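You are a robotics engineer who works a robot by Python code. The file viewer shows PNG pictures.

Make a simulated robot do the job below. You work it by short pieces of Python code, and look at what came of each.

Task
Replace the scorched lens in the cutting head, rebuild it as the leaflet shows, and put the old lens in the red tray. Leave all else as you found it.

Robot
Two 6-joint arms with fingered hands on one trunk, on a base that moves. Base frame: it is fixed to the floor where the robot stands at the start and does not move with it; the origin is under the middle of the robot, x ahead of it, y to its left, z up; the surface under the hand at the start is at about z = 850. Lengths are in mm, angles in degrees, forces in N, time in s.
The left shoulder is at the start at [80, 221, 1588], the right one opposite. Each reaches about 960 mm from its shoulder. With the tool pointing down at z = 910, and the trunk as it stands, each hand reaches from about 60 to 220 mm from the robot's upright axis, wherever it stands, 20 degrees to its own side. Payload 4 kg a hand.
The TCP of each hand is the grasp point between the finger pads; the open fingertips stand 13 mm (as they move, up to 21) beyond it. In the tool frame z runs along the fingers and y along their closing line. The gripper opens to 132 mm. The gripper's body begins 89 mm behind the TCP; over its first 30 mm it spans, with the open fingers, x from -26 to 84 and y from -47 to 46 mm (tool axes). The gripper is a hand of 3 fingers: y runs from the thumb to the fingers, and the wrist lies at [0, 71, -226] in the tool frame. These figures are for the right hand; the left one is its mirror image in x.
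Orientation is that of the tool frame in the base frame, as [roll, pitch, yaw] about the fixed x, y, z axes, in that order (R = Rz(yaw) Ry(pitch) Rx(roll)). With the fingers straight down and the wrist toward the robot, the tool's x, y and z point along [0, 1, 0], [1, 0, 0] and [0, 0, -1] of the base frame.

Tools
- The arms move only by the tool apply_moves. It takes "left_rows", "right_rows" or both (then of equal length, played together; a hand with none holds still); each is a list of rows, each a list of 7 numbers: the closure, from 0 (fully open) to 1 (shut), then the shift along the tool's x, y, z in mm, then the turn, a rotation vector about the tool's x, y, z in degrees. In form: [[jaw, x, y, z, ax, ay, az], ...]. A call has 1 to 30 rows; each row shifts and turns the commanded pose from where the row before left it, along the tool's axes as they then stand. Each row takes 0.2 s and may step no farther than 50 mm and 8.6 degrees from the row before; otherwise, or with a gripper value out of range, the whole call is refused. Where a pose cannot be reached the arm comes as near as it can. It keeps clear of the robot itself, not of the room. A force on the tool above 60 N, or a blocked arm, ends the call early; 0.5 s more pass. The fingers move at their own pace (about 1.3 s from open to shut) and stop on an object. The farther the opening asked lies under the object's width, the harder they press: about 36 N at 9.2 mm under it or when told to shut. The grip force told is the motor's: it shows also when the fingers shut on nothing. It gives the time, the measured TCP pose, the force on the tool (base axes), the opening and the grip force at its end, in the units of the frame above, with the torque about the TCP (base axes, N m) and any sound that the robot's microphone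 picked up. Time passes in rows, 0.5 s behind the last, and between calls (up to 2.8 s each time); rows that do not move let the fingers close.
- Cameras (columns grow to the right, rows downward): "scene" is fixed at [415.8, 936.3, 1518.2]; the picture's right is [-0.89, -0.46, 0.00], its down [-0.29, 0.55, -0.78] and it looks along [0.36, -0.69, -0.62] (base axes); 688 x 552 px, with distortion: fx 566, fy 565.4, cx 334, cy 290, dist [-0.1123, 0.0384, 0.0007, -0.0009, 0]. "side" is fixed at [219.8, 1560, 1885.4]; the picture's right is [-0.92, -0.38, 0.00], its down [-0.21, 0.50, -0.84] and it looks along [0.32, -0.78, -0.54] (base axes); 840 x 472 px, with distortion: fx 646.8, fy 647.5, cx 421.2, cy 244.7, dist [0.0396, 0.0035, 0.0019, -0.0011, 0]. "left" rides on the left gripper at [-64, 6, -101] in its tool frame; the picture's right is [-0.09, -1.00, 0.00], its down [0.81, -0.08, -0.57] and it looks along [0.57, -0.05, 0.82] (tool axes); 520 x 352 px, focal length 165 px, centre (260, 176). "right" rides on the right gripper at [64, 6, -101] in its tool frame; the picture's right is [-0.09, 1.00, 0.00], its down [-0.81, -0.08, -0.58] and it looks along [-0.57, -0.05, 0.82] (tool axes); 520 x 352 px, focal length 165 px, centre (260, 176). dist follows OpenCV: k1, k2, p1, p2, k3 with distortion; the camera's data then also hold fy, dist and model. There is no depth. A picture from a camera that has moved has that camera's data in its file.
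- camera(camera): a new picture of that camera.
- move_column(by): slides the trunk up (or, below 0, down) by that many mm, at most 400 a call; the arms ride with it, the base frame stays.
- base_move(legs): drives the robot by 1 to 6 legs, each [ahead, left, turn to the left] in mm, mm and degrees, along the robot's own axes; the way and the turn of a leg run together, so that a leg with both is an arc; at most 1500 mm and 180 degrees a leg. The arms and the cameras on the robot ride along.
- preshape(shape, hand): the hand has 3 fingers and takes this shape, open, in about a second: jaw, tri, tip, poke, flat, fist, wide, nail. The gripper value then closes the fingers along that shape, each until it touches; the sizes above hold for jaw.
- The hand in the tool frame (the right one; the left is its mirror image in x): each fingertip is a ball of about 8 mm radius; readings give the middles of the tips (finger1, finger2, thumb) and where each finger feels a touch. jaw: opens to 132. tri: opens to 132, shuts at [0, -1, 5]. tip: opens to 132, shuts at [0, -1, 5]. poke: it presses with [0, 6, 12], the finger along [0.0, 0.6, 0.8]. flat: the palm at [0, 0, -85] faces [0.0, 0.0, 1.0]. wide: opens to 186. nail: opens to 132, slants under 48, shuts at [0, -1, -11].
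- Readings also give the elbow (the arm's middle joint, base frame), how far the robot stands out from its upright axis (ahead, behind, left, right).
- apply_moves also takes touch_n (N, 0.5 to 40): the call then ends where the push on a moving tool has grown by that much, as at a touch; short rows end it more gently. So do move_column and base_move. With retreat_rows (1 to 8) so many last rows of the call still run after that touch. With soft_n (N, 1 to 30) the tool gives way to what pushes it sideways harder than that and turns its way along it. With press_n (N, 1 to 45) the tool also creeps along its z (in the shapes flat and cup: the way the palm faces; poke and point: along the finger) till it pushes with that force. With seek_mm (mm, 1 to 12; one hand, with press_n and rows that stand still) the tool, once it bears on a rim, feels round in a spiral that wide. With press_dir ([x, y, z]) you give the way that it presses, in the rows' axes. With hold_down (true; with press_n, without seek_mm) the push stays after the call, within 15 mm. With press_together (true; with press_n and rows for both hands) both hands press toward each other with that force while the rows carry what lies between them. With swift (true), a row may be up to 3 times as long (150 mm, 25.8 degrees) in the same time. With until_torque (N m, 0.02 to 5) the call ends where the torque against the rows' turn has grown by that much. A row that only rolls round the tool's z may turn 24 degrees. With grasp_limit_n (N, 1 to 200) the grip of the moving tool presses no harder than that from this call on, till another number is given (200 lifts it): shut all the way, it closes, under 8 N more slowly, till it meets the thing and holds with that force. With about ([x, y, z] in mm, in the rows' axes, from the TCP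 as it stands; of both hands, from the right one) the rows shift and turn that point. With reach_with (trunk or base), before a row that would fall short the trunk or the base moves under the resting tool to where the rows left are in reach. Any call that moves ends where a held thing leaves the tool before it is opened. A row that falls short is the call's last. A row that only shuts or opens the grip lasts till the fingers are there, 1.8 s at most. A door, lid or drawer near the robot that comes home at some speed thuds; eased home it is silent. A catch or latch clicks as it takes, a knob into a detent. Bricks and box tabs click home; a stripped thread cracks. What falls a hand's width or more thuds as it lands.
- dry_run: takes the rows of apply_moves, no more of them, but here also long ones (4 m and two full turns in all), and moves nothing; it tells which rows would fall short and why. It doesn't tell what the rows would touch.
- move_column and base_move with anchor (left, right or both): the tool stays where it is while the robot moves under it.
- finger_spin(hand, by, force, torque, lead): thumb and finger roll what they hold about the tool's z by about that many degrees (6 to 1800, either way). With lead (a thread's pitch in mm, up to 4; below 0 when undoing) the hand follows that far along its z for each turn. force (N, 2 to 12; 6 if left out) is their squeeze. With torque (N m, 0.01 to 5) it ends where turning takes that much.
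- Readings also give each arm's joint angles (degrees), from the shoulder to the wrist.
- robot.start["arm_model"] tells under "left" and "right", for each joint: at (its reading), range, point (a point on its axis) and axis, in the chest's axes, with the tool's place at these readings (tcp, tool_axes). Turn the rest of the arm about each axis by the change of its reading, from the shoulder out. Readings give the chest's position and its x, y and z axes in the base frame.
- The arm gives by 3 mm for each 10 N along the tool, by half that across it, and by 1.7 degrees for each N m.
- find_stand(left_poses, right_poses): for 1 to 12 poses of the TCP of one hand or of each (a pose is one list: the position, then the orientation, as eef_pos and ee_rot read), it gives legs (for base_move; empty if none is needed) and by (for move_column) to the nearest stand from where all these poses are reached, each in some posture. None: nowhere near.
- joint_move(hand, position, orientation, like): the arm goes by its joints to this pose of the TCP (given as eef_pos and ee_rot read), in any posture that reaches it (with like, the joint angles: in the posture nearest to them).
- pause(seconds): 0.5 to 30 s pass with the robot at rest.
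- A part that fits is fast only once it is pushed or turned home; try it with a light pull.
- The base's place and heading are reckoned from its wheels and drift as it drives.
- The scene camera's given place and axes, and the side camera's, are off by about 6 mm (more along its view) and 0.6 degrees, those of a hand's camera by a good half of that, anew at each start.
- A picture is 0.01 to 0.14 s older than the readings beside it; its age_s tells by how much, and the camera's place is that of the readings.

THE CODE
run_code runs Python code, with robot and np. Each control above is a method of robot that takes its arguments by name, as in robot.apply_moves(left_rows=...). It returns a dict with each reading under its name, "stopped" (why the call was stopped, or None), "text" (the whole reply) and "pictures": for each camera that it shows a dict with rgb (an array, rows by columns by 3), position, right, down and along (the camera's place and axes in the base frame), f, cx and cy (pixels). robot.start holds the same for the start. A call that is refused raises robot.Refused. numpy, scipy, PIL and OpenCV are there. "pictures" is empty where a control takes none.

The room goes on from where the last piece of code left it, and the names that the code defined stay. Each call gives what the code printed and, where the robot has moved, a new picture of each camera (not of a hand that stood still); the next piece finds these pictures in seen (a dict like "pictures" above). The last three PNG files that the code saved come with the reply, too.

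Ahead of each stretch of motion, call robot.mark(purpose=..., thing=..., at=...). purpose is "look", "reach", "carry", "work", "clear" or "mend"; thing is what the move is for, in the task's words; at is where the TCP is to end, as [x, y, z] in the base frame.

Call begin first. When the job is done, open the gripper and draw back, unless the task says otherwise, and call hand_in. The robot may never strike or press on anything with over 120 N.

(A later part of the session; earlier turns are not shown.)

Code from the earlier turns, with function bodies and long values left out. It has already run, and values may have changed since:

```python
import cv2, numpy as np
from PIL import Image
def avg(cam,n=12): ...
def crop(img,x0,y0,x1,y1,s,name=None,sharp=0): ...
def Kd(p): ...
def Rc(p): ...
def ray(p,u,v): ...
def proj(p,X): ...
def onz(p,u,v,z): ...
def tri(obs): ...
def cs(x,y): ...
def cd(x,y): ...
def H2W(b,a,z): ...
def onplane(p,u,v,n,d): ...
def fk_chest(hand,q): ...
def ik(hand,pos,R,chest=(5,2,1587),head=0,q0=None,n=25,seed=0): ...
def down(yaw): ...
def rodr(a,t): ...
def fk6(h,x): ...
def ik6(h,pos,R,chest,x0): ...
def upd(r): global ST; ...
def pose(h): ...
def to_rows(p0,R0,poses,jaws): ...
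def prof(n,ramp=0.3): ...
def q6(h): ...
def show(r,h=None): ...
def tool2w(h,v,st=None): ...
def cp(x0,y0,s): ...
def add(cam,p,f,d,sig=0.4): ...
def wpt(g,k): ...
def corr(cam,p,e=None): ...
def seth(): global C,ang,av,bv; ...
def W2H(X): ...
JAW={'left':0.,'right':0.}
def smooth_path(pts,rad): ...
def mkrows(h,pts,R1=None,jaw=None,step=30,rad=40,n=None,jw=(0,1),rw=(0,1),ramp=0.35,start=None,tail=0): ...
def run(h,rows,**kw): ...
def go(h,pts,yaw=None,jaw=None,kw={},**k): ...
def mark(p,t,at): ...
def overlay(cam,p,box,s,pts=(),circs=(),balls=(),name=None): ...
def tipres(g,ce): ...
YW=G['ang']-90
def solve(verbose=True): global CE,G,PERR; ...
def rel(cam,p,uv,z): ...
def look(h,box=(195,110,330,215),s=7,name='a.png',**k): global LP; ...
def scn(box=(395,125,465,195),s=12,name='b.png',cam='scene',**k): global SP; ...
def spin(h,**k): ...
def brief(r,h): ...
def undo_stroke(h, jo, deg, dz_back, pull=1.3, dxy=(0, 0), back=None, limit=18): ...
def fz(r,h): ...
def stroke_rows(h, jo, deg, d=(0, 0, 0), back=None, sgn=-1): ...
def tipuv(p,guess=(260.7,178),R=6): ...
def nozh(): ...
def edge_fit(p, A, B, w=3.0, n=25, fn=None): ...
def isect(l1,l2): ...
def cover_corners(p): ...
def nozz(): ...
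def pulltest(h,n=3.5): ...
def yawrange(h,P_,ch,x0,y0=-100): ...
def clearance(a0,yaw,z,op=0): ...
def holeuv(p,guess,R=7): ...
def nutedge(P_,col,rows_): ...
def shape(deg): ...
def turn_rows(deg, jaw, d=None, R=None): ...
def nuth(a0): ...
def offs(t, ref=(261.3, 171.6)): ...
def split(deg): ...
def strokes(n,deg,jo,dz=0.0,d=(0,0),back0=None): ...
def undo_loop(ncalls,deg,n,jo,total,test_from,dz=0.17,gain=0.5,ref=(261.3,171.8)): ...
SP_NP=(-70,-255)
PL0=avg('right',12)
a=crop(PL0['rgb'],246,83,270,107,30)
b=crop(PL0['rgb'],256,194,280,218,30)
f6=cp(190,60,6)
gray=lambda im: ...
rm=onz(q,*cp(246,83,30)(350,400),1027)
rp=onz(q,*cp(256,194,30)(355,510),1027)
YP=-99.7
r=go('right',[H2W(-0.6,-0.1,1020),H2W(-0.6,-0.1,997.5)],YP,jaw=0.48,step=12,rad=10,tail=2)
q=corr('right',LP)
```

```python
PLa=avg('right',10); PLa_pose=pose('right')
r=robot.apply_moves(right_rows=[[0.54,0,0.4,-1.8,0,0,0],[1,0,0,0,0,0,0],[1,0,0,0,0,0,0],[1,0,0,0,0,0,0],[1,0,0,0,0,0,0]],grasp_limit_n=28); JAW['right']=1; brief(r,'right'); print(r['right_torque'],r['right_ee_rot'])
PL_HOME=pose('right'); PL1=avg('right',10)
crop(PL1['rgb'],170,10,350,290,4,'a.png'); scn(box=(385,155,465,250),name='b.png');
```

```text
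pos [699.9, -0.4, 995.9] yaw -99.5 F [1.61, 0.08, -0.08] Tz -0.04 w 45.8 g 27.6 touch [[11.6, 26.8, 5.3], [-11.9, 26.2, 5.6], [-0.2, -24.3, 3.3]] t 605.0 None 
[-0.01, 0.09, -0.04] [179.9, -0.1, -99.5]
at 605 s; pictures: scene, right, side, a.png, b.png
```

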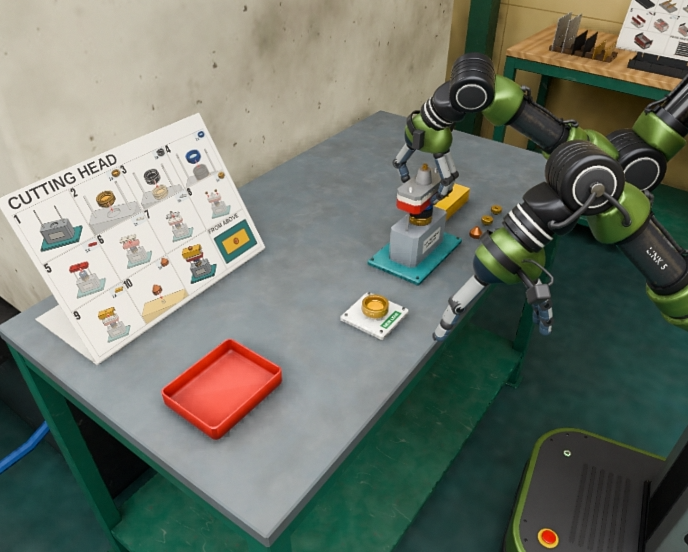

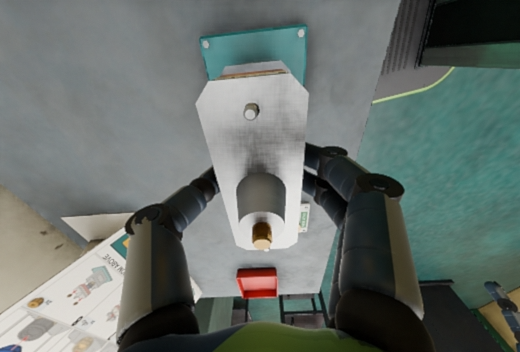

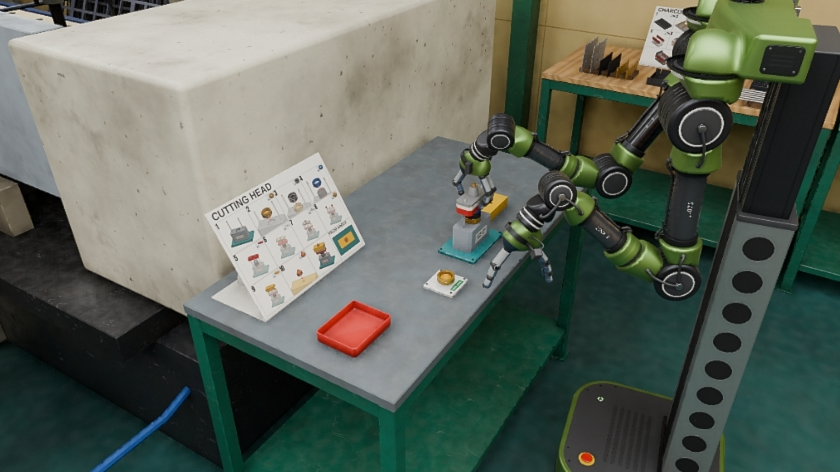

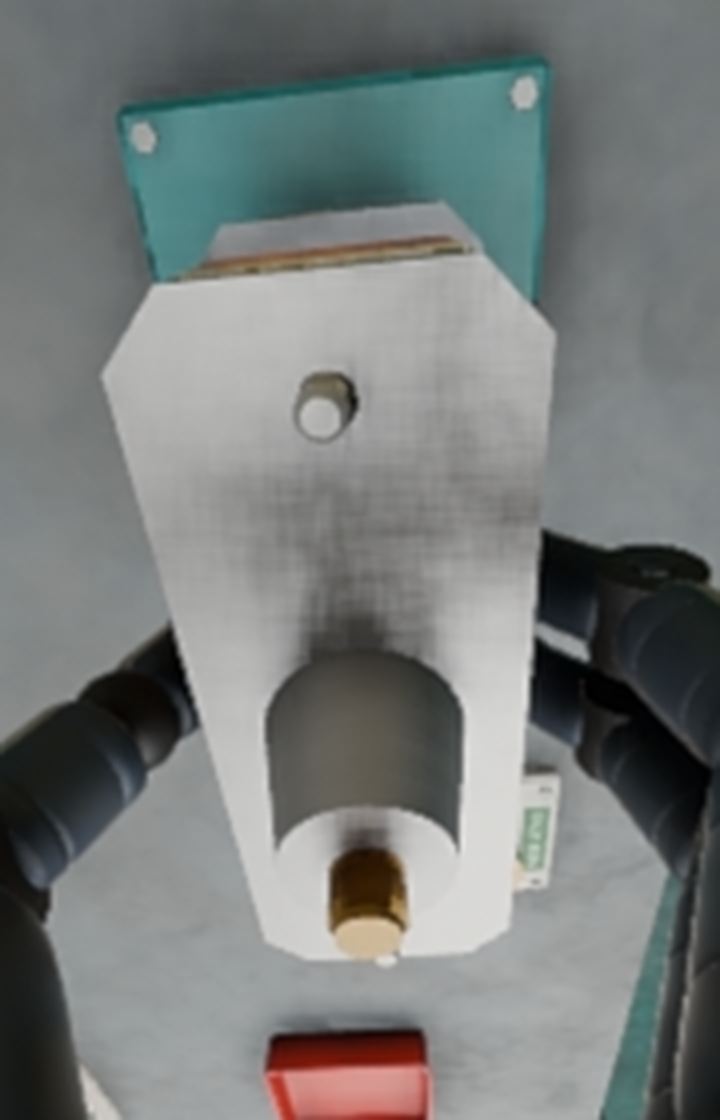

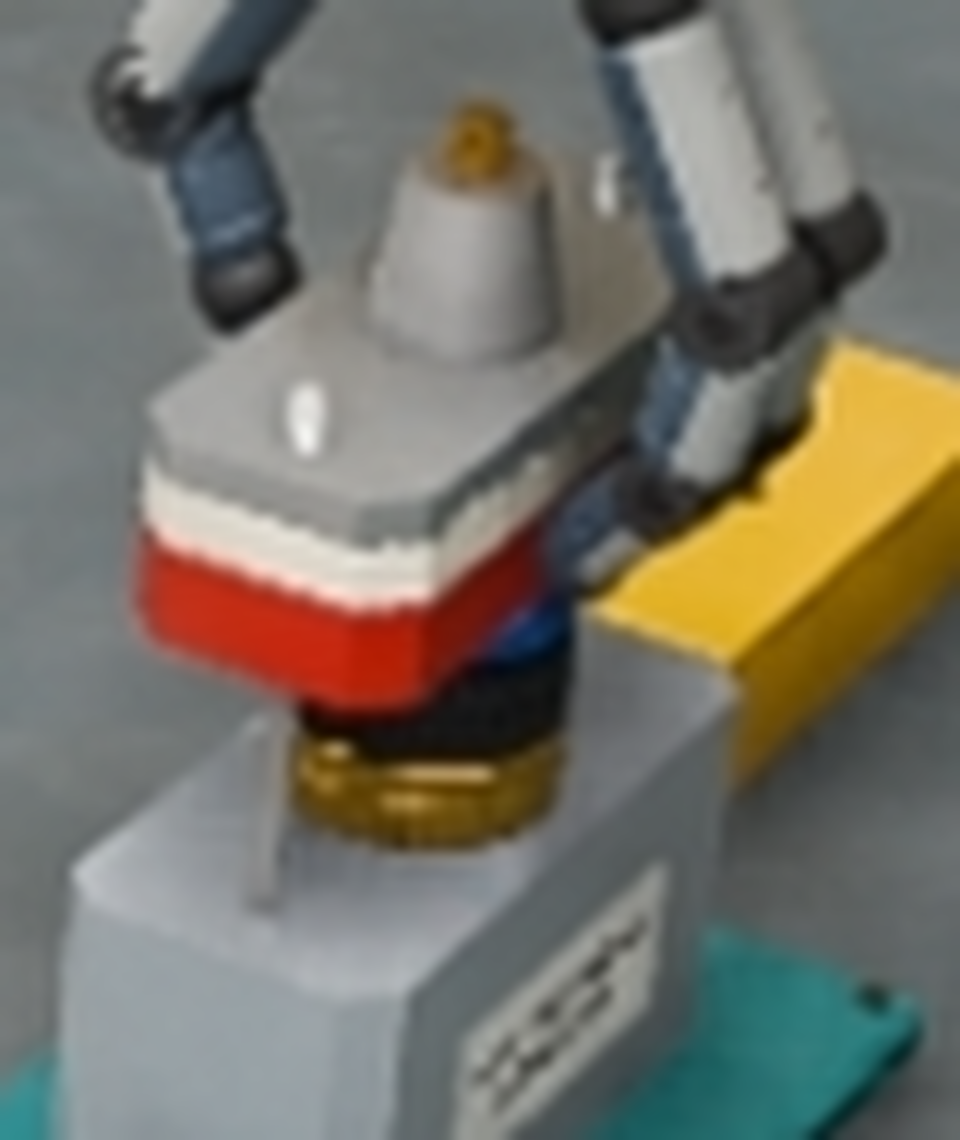

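```python
mark('carry','three plates: lift them off the rods',PL_HOME[0]+[0,0,58])
r=robot.apply_moves(right_rows=[[1,0,0,-d,0,0,0] for d in (2,4,5,5,5,5,5,5,4,2)]+[[1,0,0,0,0,0,0]]*2,touch_n=12); brief(r,'right'); print(r['right_torque'],r['right_ee_rot'])
PL_EXIT=pose('right'); PL2=avg('right',10); PL2s=avg('scene',6); PL2l=avg('left',6)
crop(PL2['rgb'],170,10,350,290,4,'a.png'); crop(PL2s['rgb'],385,135,465,250,10,'b.png'); crop(PL2l['rgb'],190,250,290,352,9,'c.png');
```

```text
pos [700.4, 0.0, 1039.2] yaw -99.5 F [1.28, -0.48, -4.51] Tz -0.01 w 45.8 g 27.8 touch [[11.8, 25.7, 5.5], [-12.1, 25.9, 4.8], [-0.1, -24.0, 3.0]] t 607.6 None 
[-0.04, 0.01, -0.01] [-179.9, -0.1, -99.5]
at 608 s; pictures: scene, right, side, a.png, b.png, c.png
```

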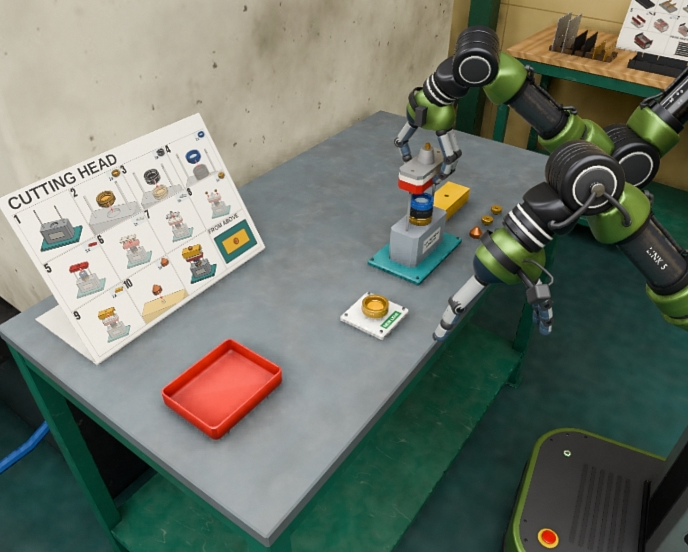

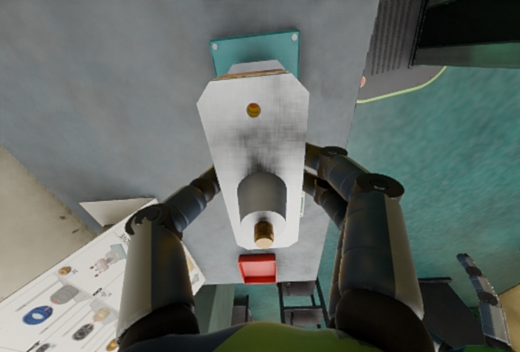

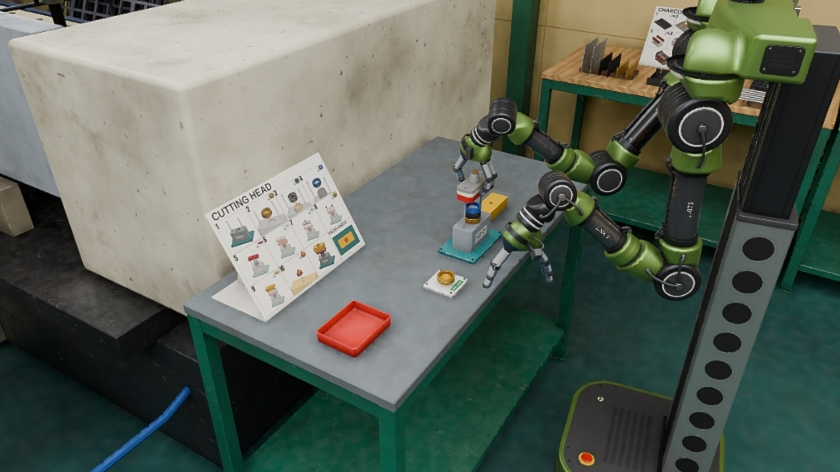

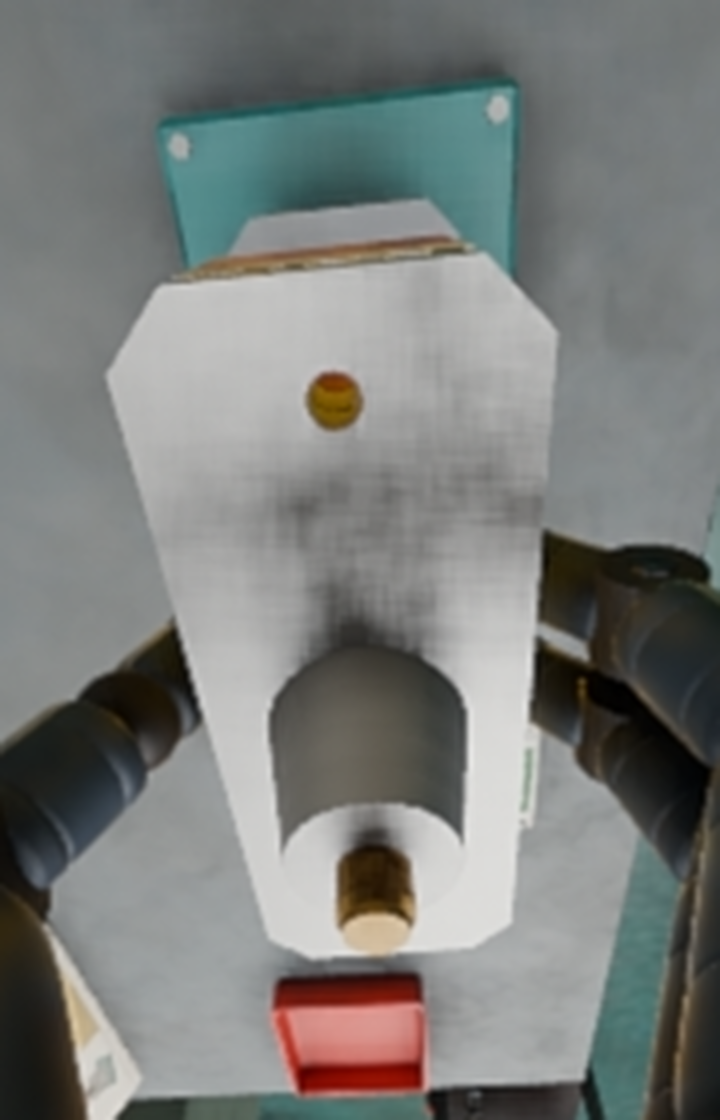

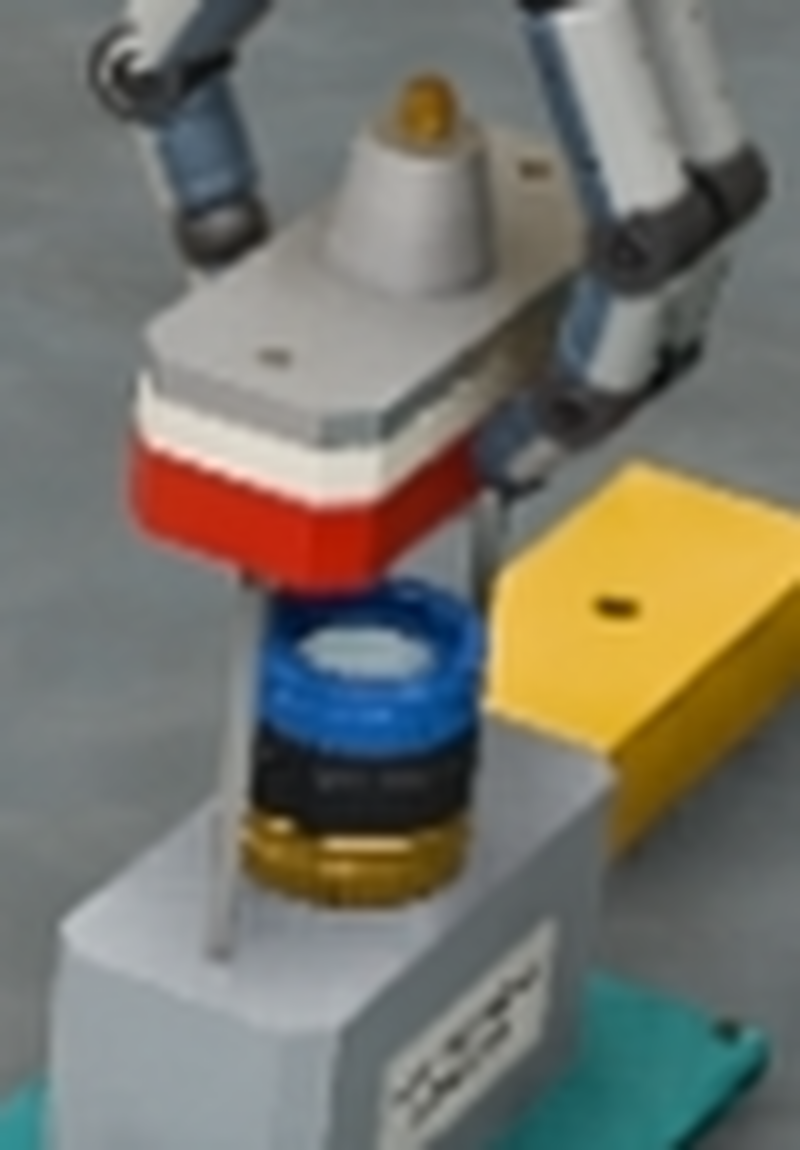

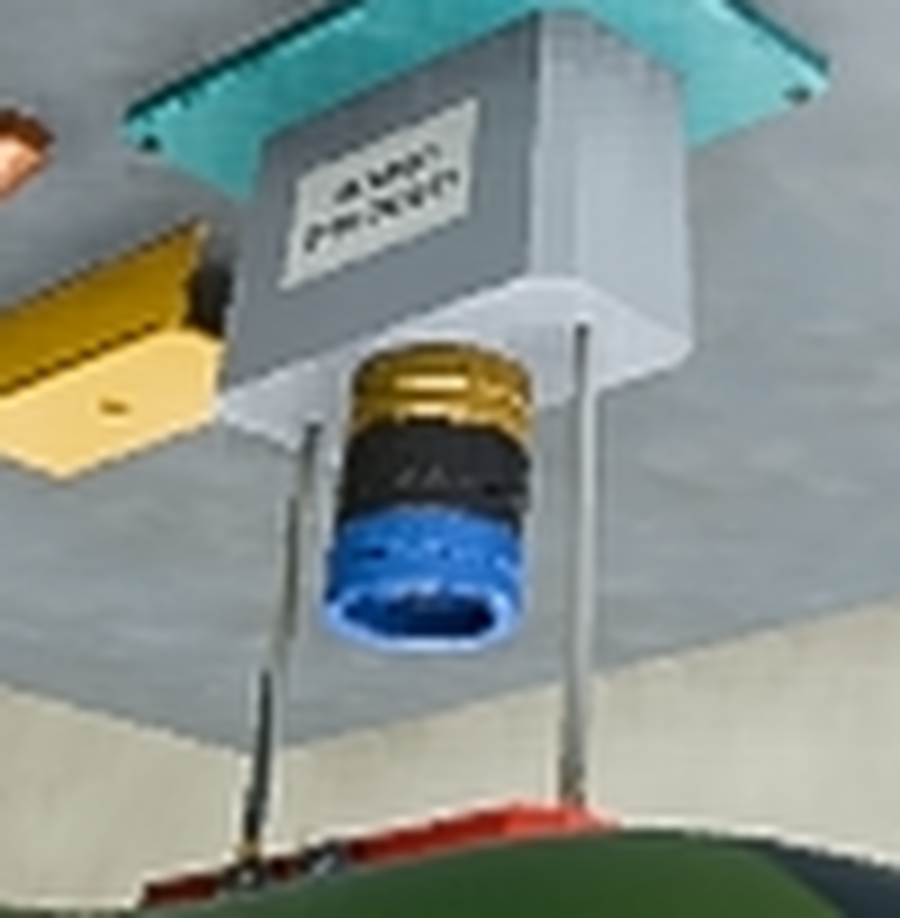

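```python
SP_PL=(135,-150)
mark('carry','three plates: set them aside on the table',H2W(*SP_PL,864))
p0=pose('right')[0]
rows=mkrows('right',[p0+[0,0,22],H2W(*SP_PL,1058),H2W(*SP_PL,873)],down(YP),step=20,rad=[12,70])
print(len(rows),robot.dry_run(right_rows=rows)['text'].split('\n')[0])
r=run('right',rows)
r=robot.apply_moves(right_rows=[[1,0,0,1.0,0,0,0]]*16,touch_n=3); brief(r,'right'); print(r['right_torque'],r['right_ee_rot'])
PL3=avg('right',10); crop(PL3['rgb'],170,10,350,290,4,'a.png'); scn(box=(365,150,465,250),s=10);
```

```text
27 every row is in reach
right pos [808.7, -170.4, 874.1] rot [-179.8, 0.3, -100.0] F [0.4, -0.3, -5.0] T [-0.01, 0.01, -0.02] w 45.6 g 28.3 tips [[12.1, 31.5, 4.9], [-11.4, 31.3, 4.7], [-0.6, -28.9, 3.5]]
t 613.2 stopped None | chest axes: [[1.0, 0.0004, -0.0028], [-0.0004, 1.0, -0.0001], [0.0028, 0.0001, 1.0]]
  >> ["right joints allow a turn about the tool's z of: [90.0, 0.0]"] ['right_touch: [[11.9, 26.2, 5.1], [-12.4, 25.9, 5.0], [0.0, -23.7, 3.8]]']
  H: [ 134.3 -150.2  874.1]
 pos [808.3, -171.2, 866.4] yaw -100.0 F [0.9, 0.1, -3.7] Tz 0.04 w 45.6 g 28.0 touch [[12.6, 25.9, 4.7], [-11.9, 25.9, 5.4], [-0.1, -24.4, 3.0]] t 616.0 stopped in row 12 (right hand): the force on the tool changed by as much as was asked; the commanded pose now lies on the row's line, as far along as the tool got 
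[-0.03, 0.01, 0.04] [-179.8, 0.3, -100.0]
at 616 s; pictures: scene, right, side, a.png, b.png
```

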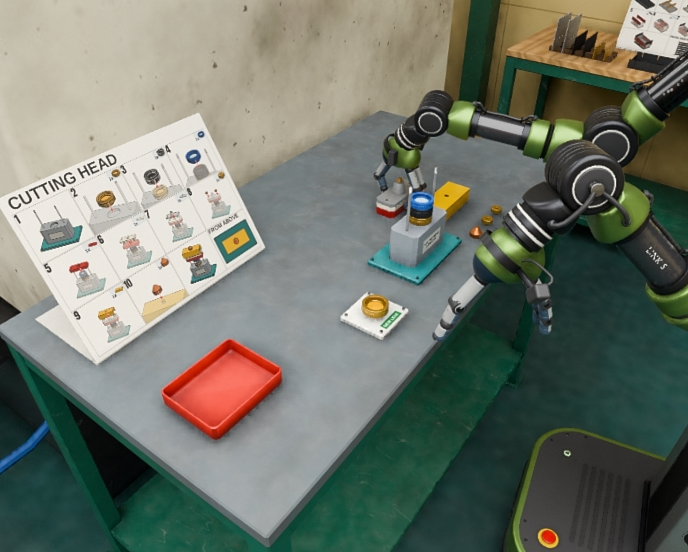

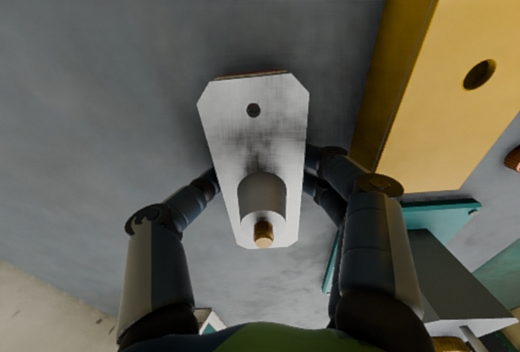

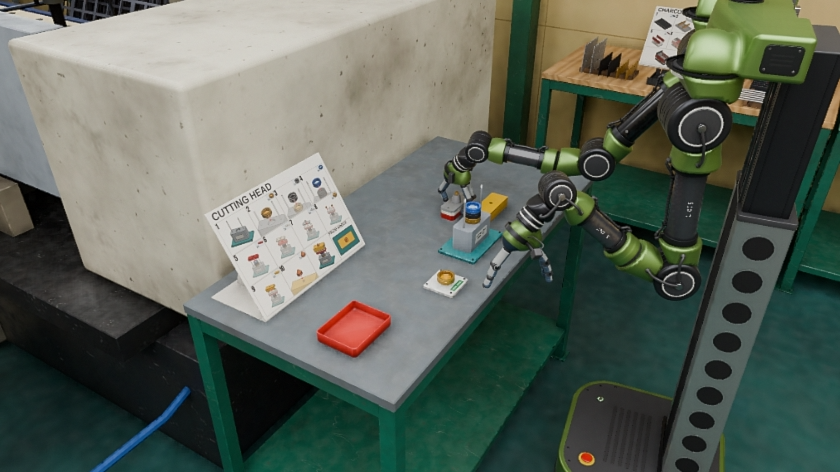

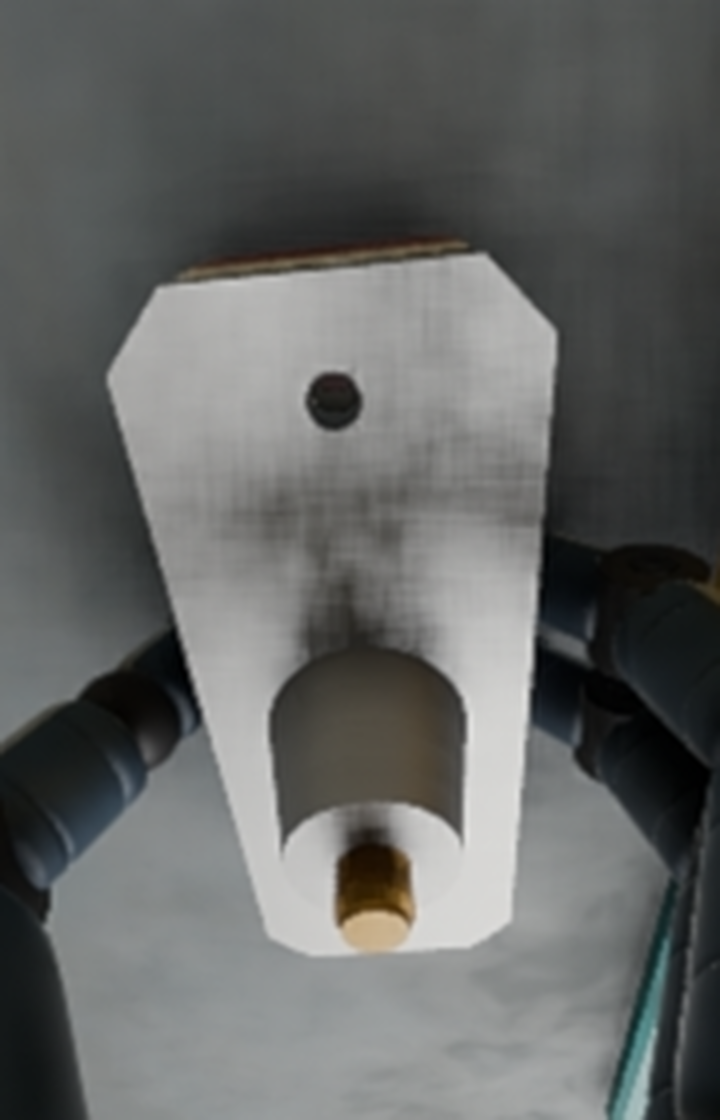

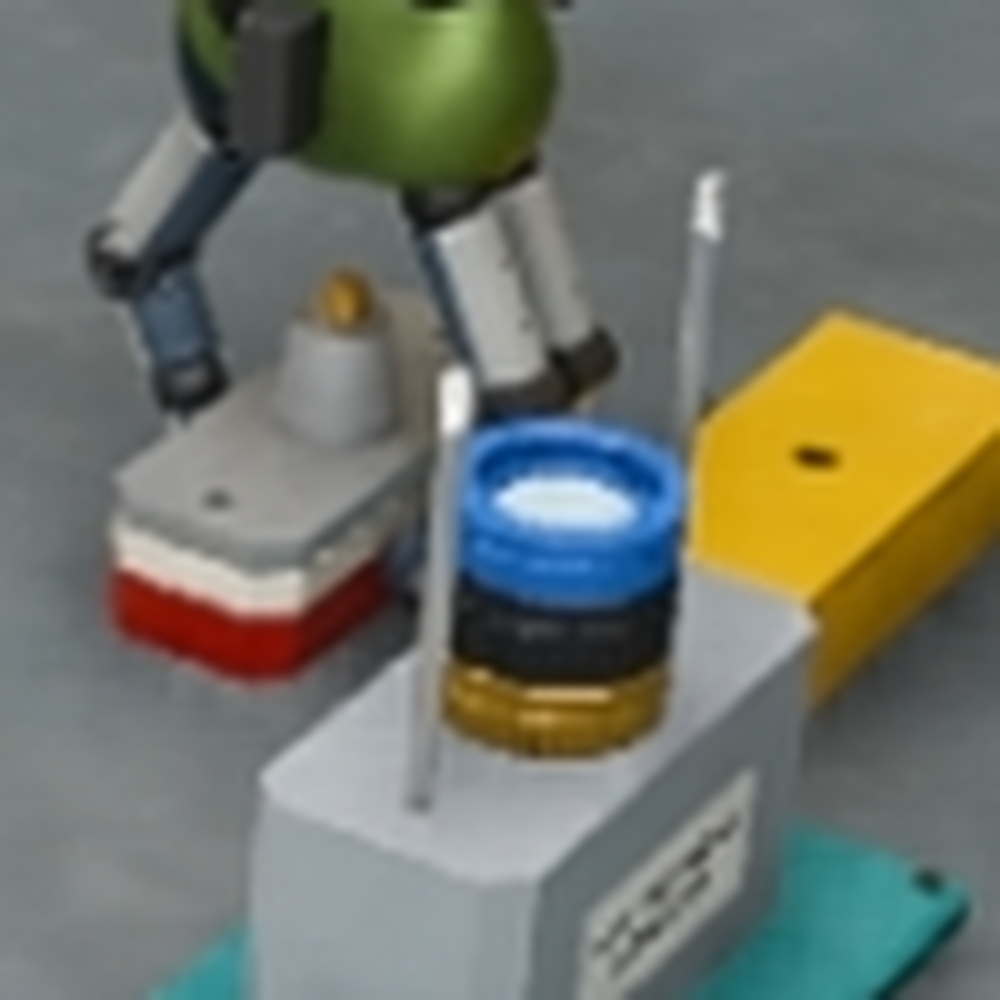

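```python
r=robot.apply_moves(right_rows=[[1,0,0,1.0,0,0,0],[1,0,0,0.8,0,0,0],[1,0,0,0,0,0,0],[1,0,0,0,0,0,0]]); brief(r,'right')
mark('clear','three plates',pose('right')[0]+[0,0,70])
r=robot.apply_moves(right_rows=[[0.48,0,0,0,0,0,0]]); JAW['right']=.48; brief(r,'right')
PL_T=pose('right'); PL4=avg('right',10)
Image.fromarray(np.hstack([crop(PL3['rgb'],180,50,330,270,4),crop(PL4['rgb'],180,50,330,270,4)])).save('a.png')
scn(box=(365,150,465,250),s=10,circs=[(H2W(0,0,z),23) for z in (932.5,948,964.5,981)]);
```

```text
pos [809.1, -171.8, 866.0] yaw -99.9 F [-1.02, 0.3, -1.67] Tz 0.01 w 45.6 g 27.8 touch [[12.3, 26.1, 4.9], [-12.4, 25.9, 4.5], [-0.4, -24.3, 2.4]] t 617.0 None 
 pos [809.4, -172.2, 866.4] yaw -99.9 F [-0.51, 0.36, -0.54] Tz 0.01 w 66.9 g 0.1 touch None t 619.0 None
at 619 s; pictures: scene, right, side, a.png, b.png
```

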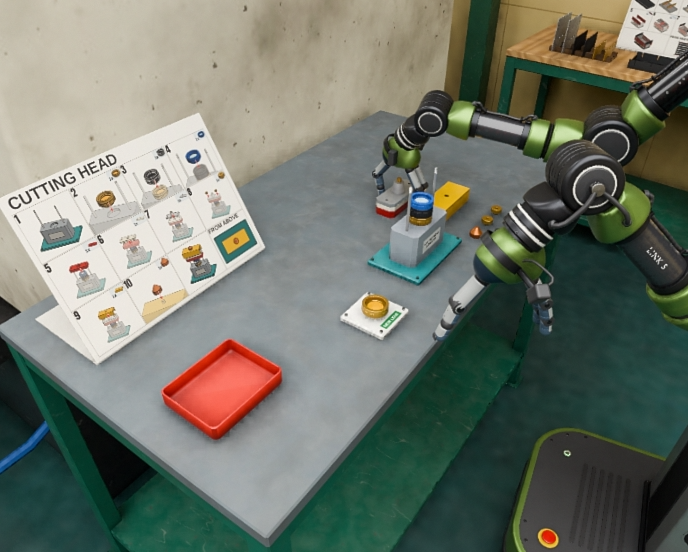

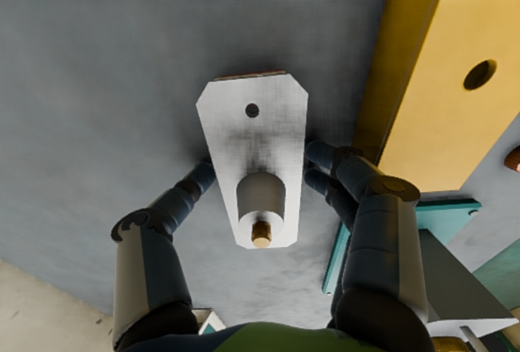

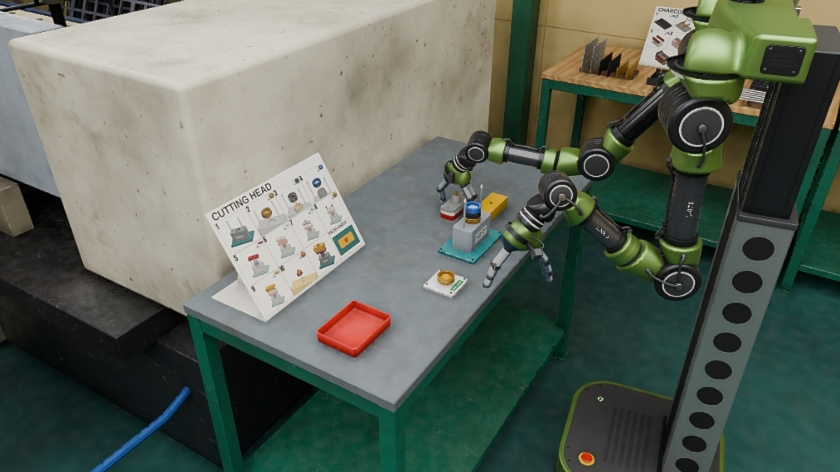

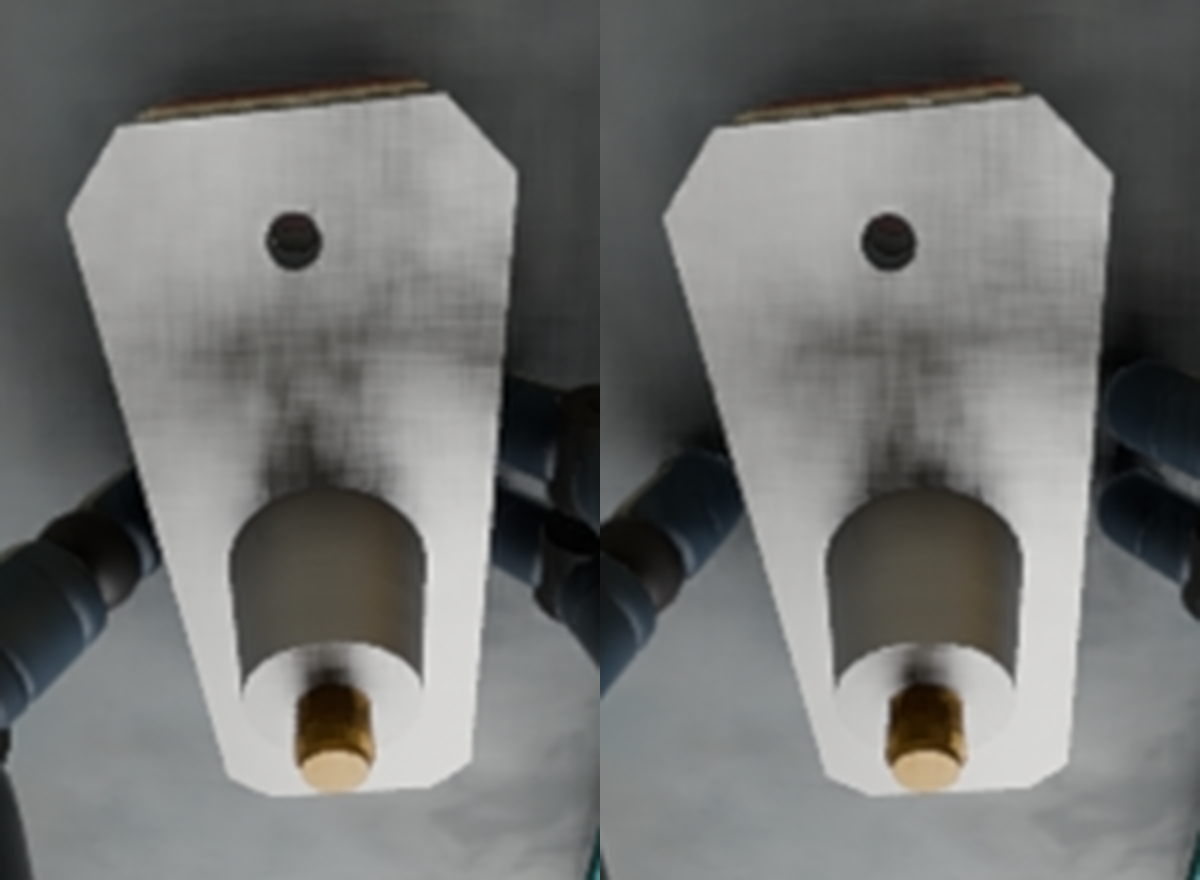

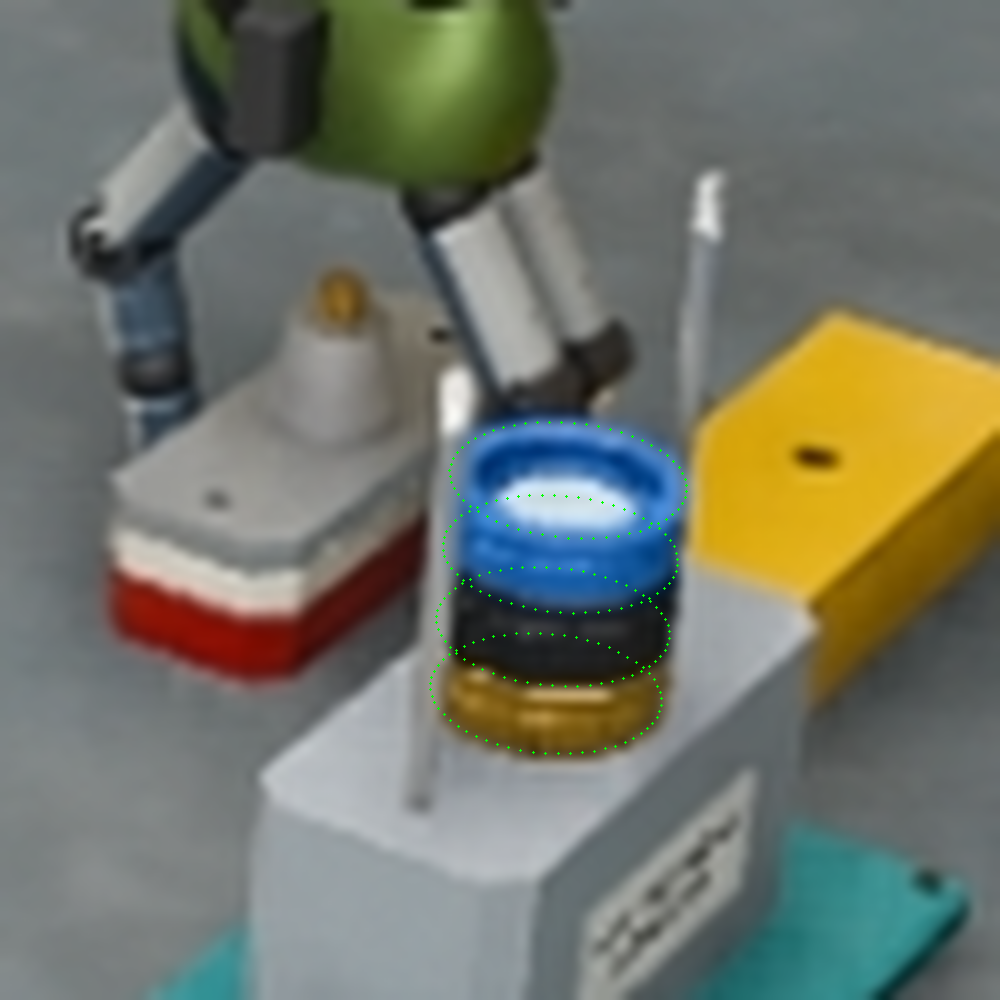

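```python
mark('reach','black ring with the blue ring on it',H2W(0,0,962))
r=go('right',[H2W(*SP_PL,960),H2W(40,-50,1062),H2W(-0.6,-0.5,1055),H2W(-0.6,-0.5,1002)],YP,jaw=0.52,step=30,rad=[30,50,25],tail=2)
RG0=avg('right',8)
overlay('right',RG0,(180,50,340,230),6,circs=[(H2W(-0.6,-0.5,981),22.5),(H2W(-0.6,-0.5,981),18)]+[(H2W(-0.6,s*49.5-.6,1027),2) for s in(1,-1)],name='a.png');
```

```text
right pos [698.0, -0.7, 999.3] rot [179.9, 0.1, -99.9] F [-0.4, 0.5, -0.5] T [-0.01, 0.03, -0.04] w 64.0 g 0.0 tips [[12.5, 39.8, 5.1], [-12.4, 40.6, 5.6], [0.5, -41.6, 3.6]]
t 623.2 stopped None | chest axes: [[1.0, 0.0004, -0.002], [-0.0004, 1.0, -0.0007], [0.002, 0.0007, 1.0]]
  >> ["right joints allow a turn about the tool's z of: [60.0, -20.0]"] ['right_mean force: [0.06, -0.36, -0.07]']
  H: [ -2.6  -0.8 999.3]
at 623 s; pictures: scene, right, side, a.png
```

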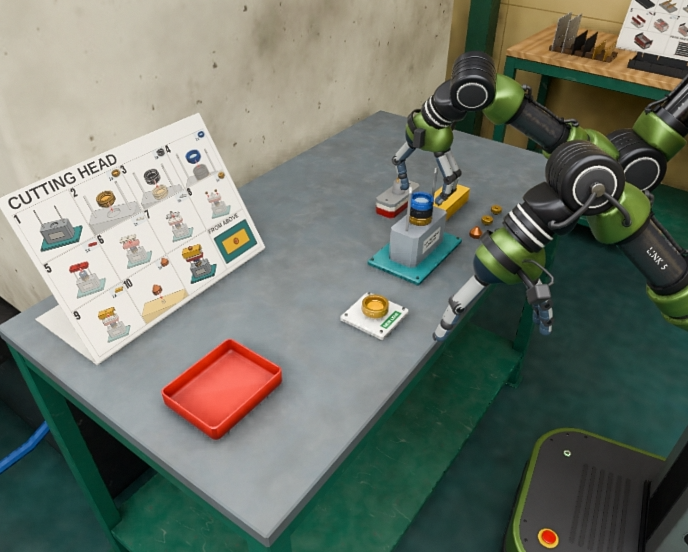

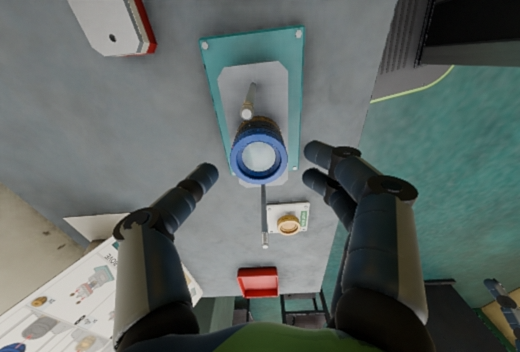

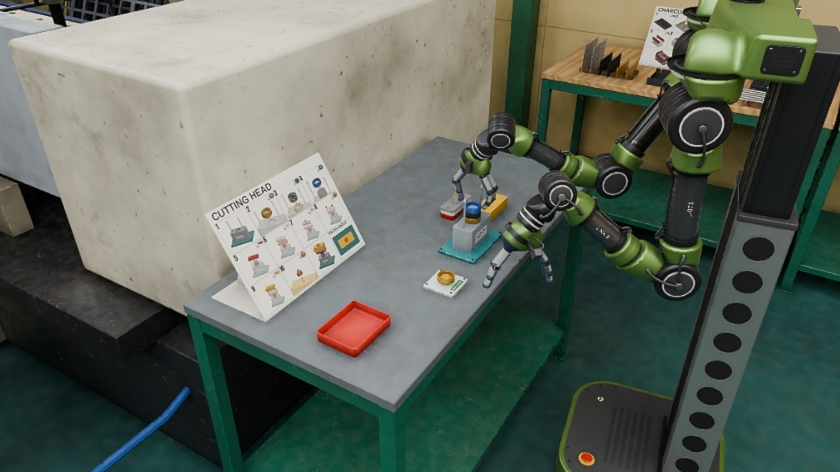

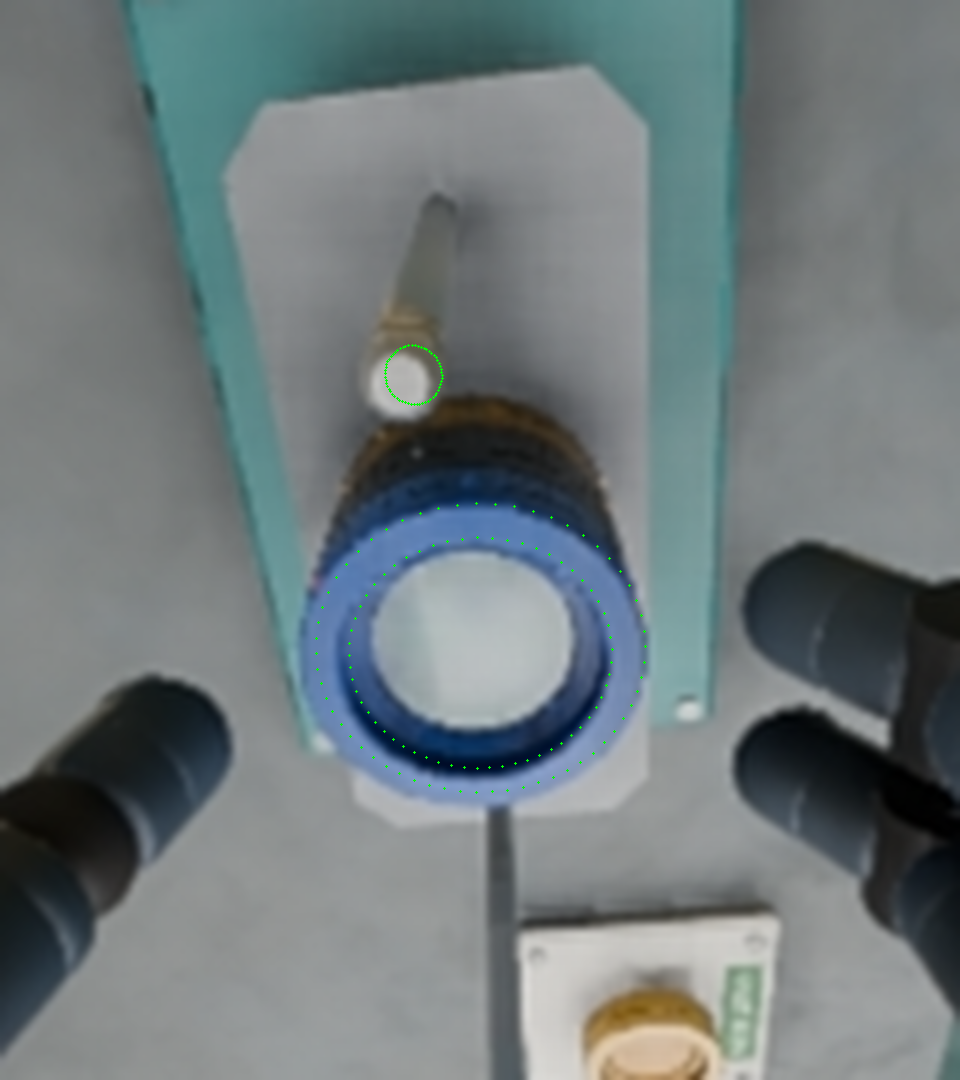

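```python
r=go('right',[H2W(-0.2,0.2,985),H2W(-0.2,0.2,962.5)],YP,jaw=0.56,step=12,rad=10,tail=1)
RG1=avg('right',8)
a=overlay('right',RG1,(190,60,330,240),5,circs=[(np.r_[pose('right')[0][:2],981],23.5)])
r=robot.apply_moves(right_rows=[[1,0,0,0,0,0,0],[1,0,0,0,0,0,0],[1,0,0,0,0,0,0]],grasp_limit_n=16); JAW['right']=1; brief(r,'right')
RG_HOME=pose('right'); RG2=avg('right',8)
b=overlay('right',RG2,(190,60,330,240),5,circs=[(np.r_[pose('right')[0][:2],981],23.5)]); Image.fromarray(np.hstack([a,b])).save('a.png')
scn(box=(385,160,465,250),s=10);
```

```text
right pos [701.3, 1.0, 962.3] rot [179.9, -0.1, -99.5] F [0.5, -0.4, 0.5] T [0.04, 0.01, -0.01] w 58.4 g 0.0 tips [[12.2, 36.8, 4.0], [-11.9, 37.3, 4.4], [0.2, -37.8, 3.9]]
t 624.8 stopped None | chest axes: [[1.0, 0.0004, -0.0019], [-0.0004, 1.0, -0.0007], [0.0019, 0.0007, 1.0]]
  >> ["right joints allow a turn about the tool's z of: [60.0, -20.0]"] []
  H: [  0.4   1.4 962.3]
 pos [701.2, 1.2, 961.9] yaw -99.5 F [-0.04, -0.03, 0.09] Tz -0.01 w 41.1 g 15.9 touch [[10.0, 24.2, 4.7], [-10.2, 22.8, 5.2], [0.2, -23.0, 3.0]] t 626.3 None
at 626 s; pictures: scene, right, side, a.png, b.png
```

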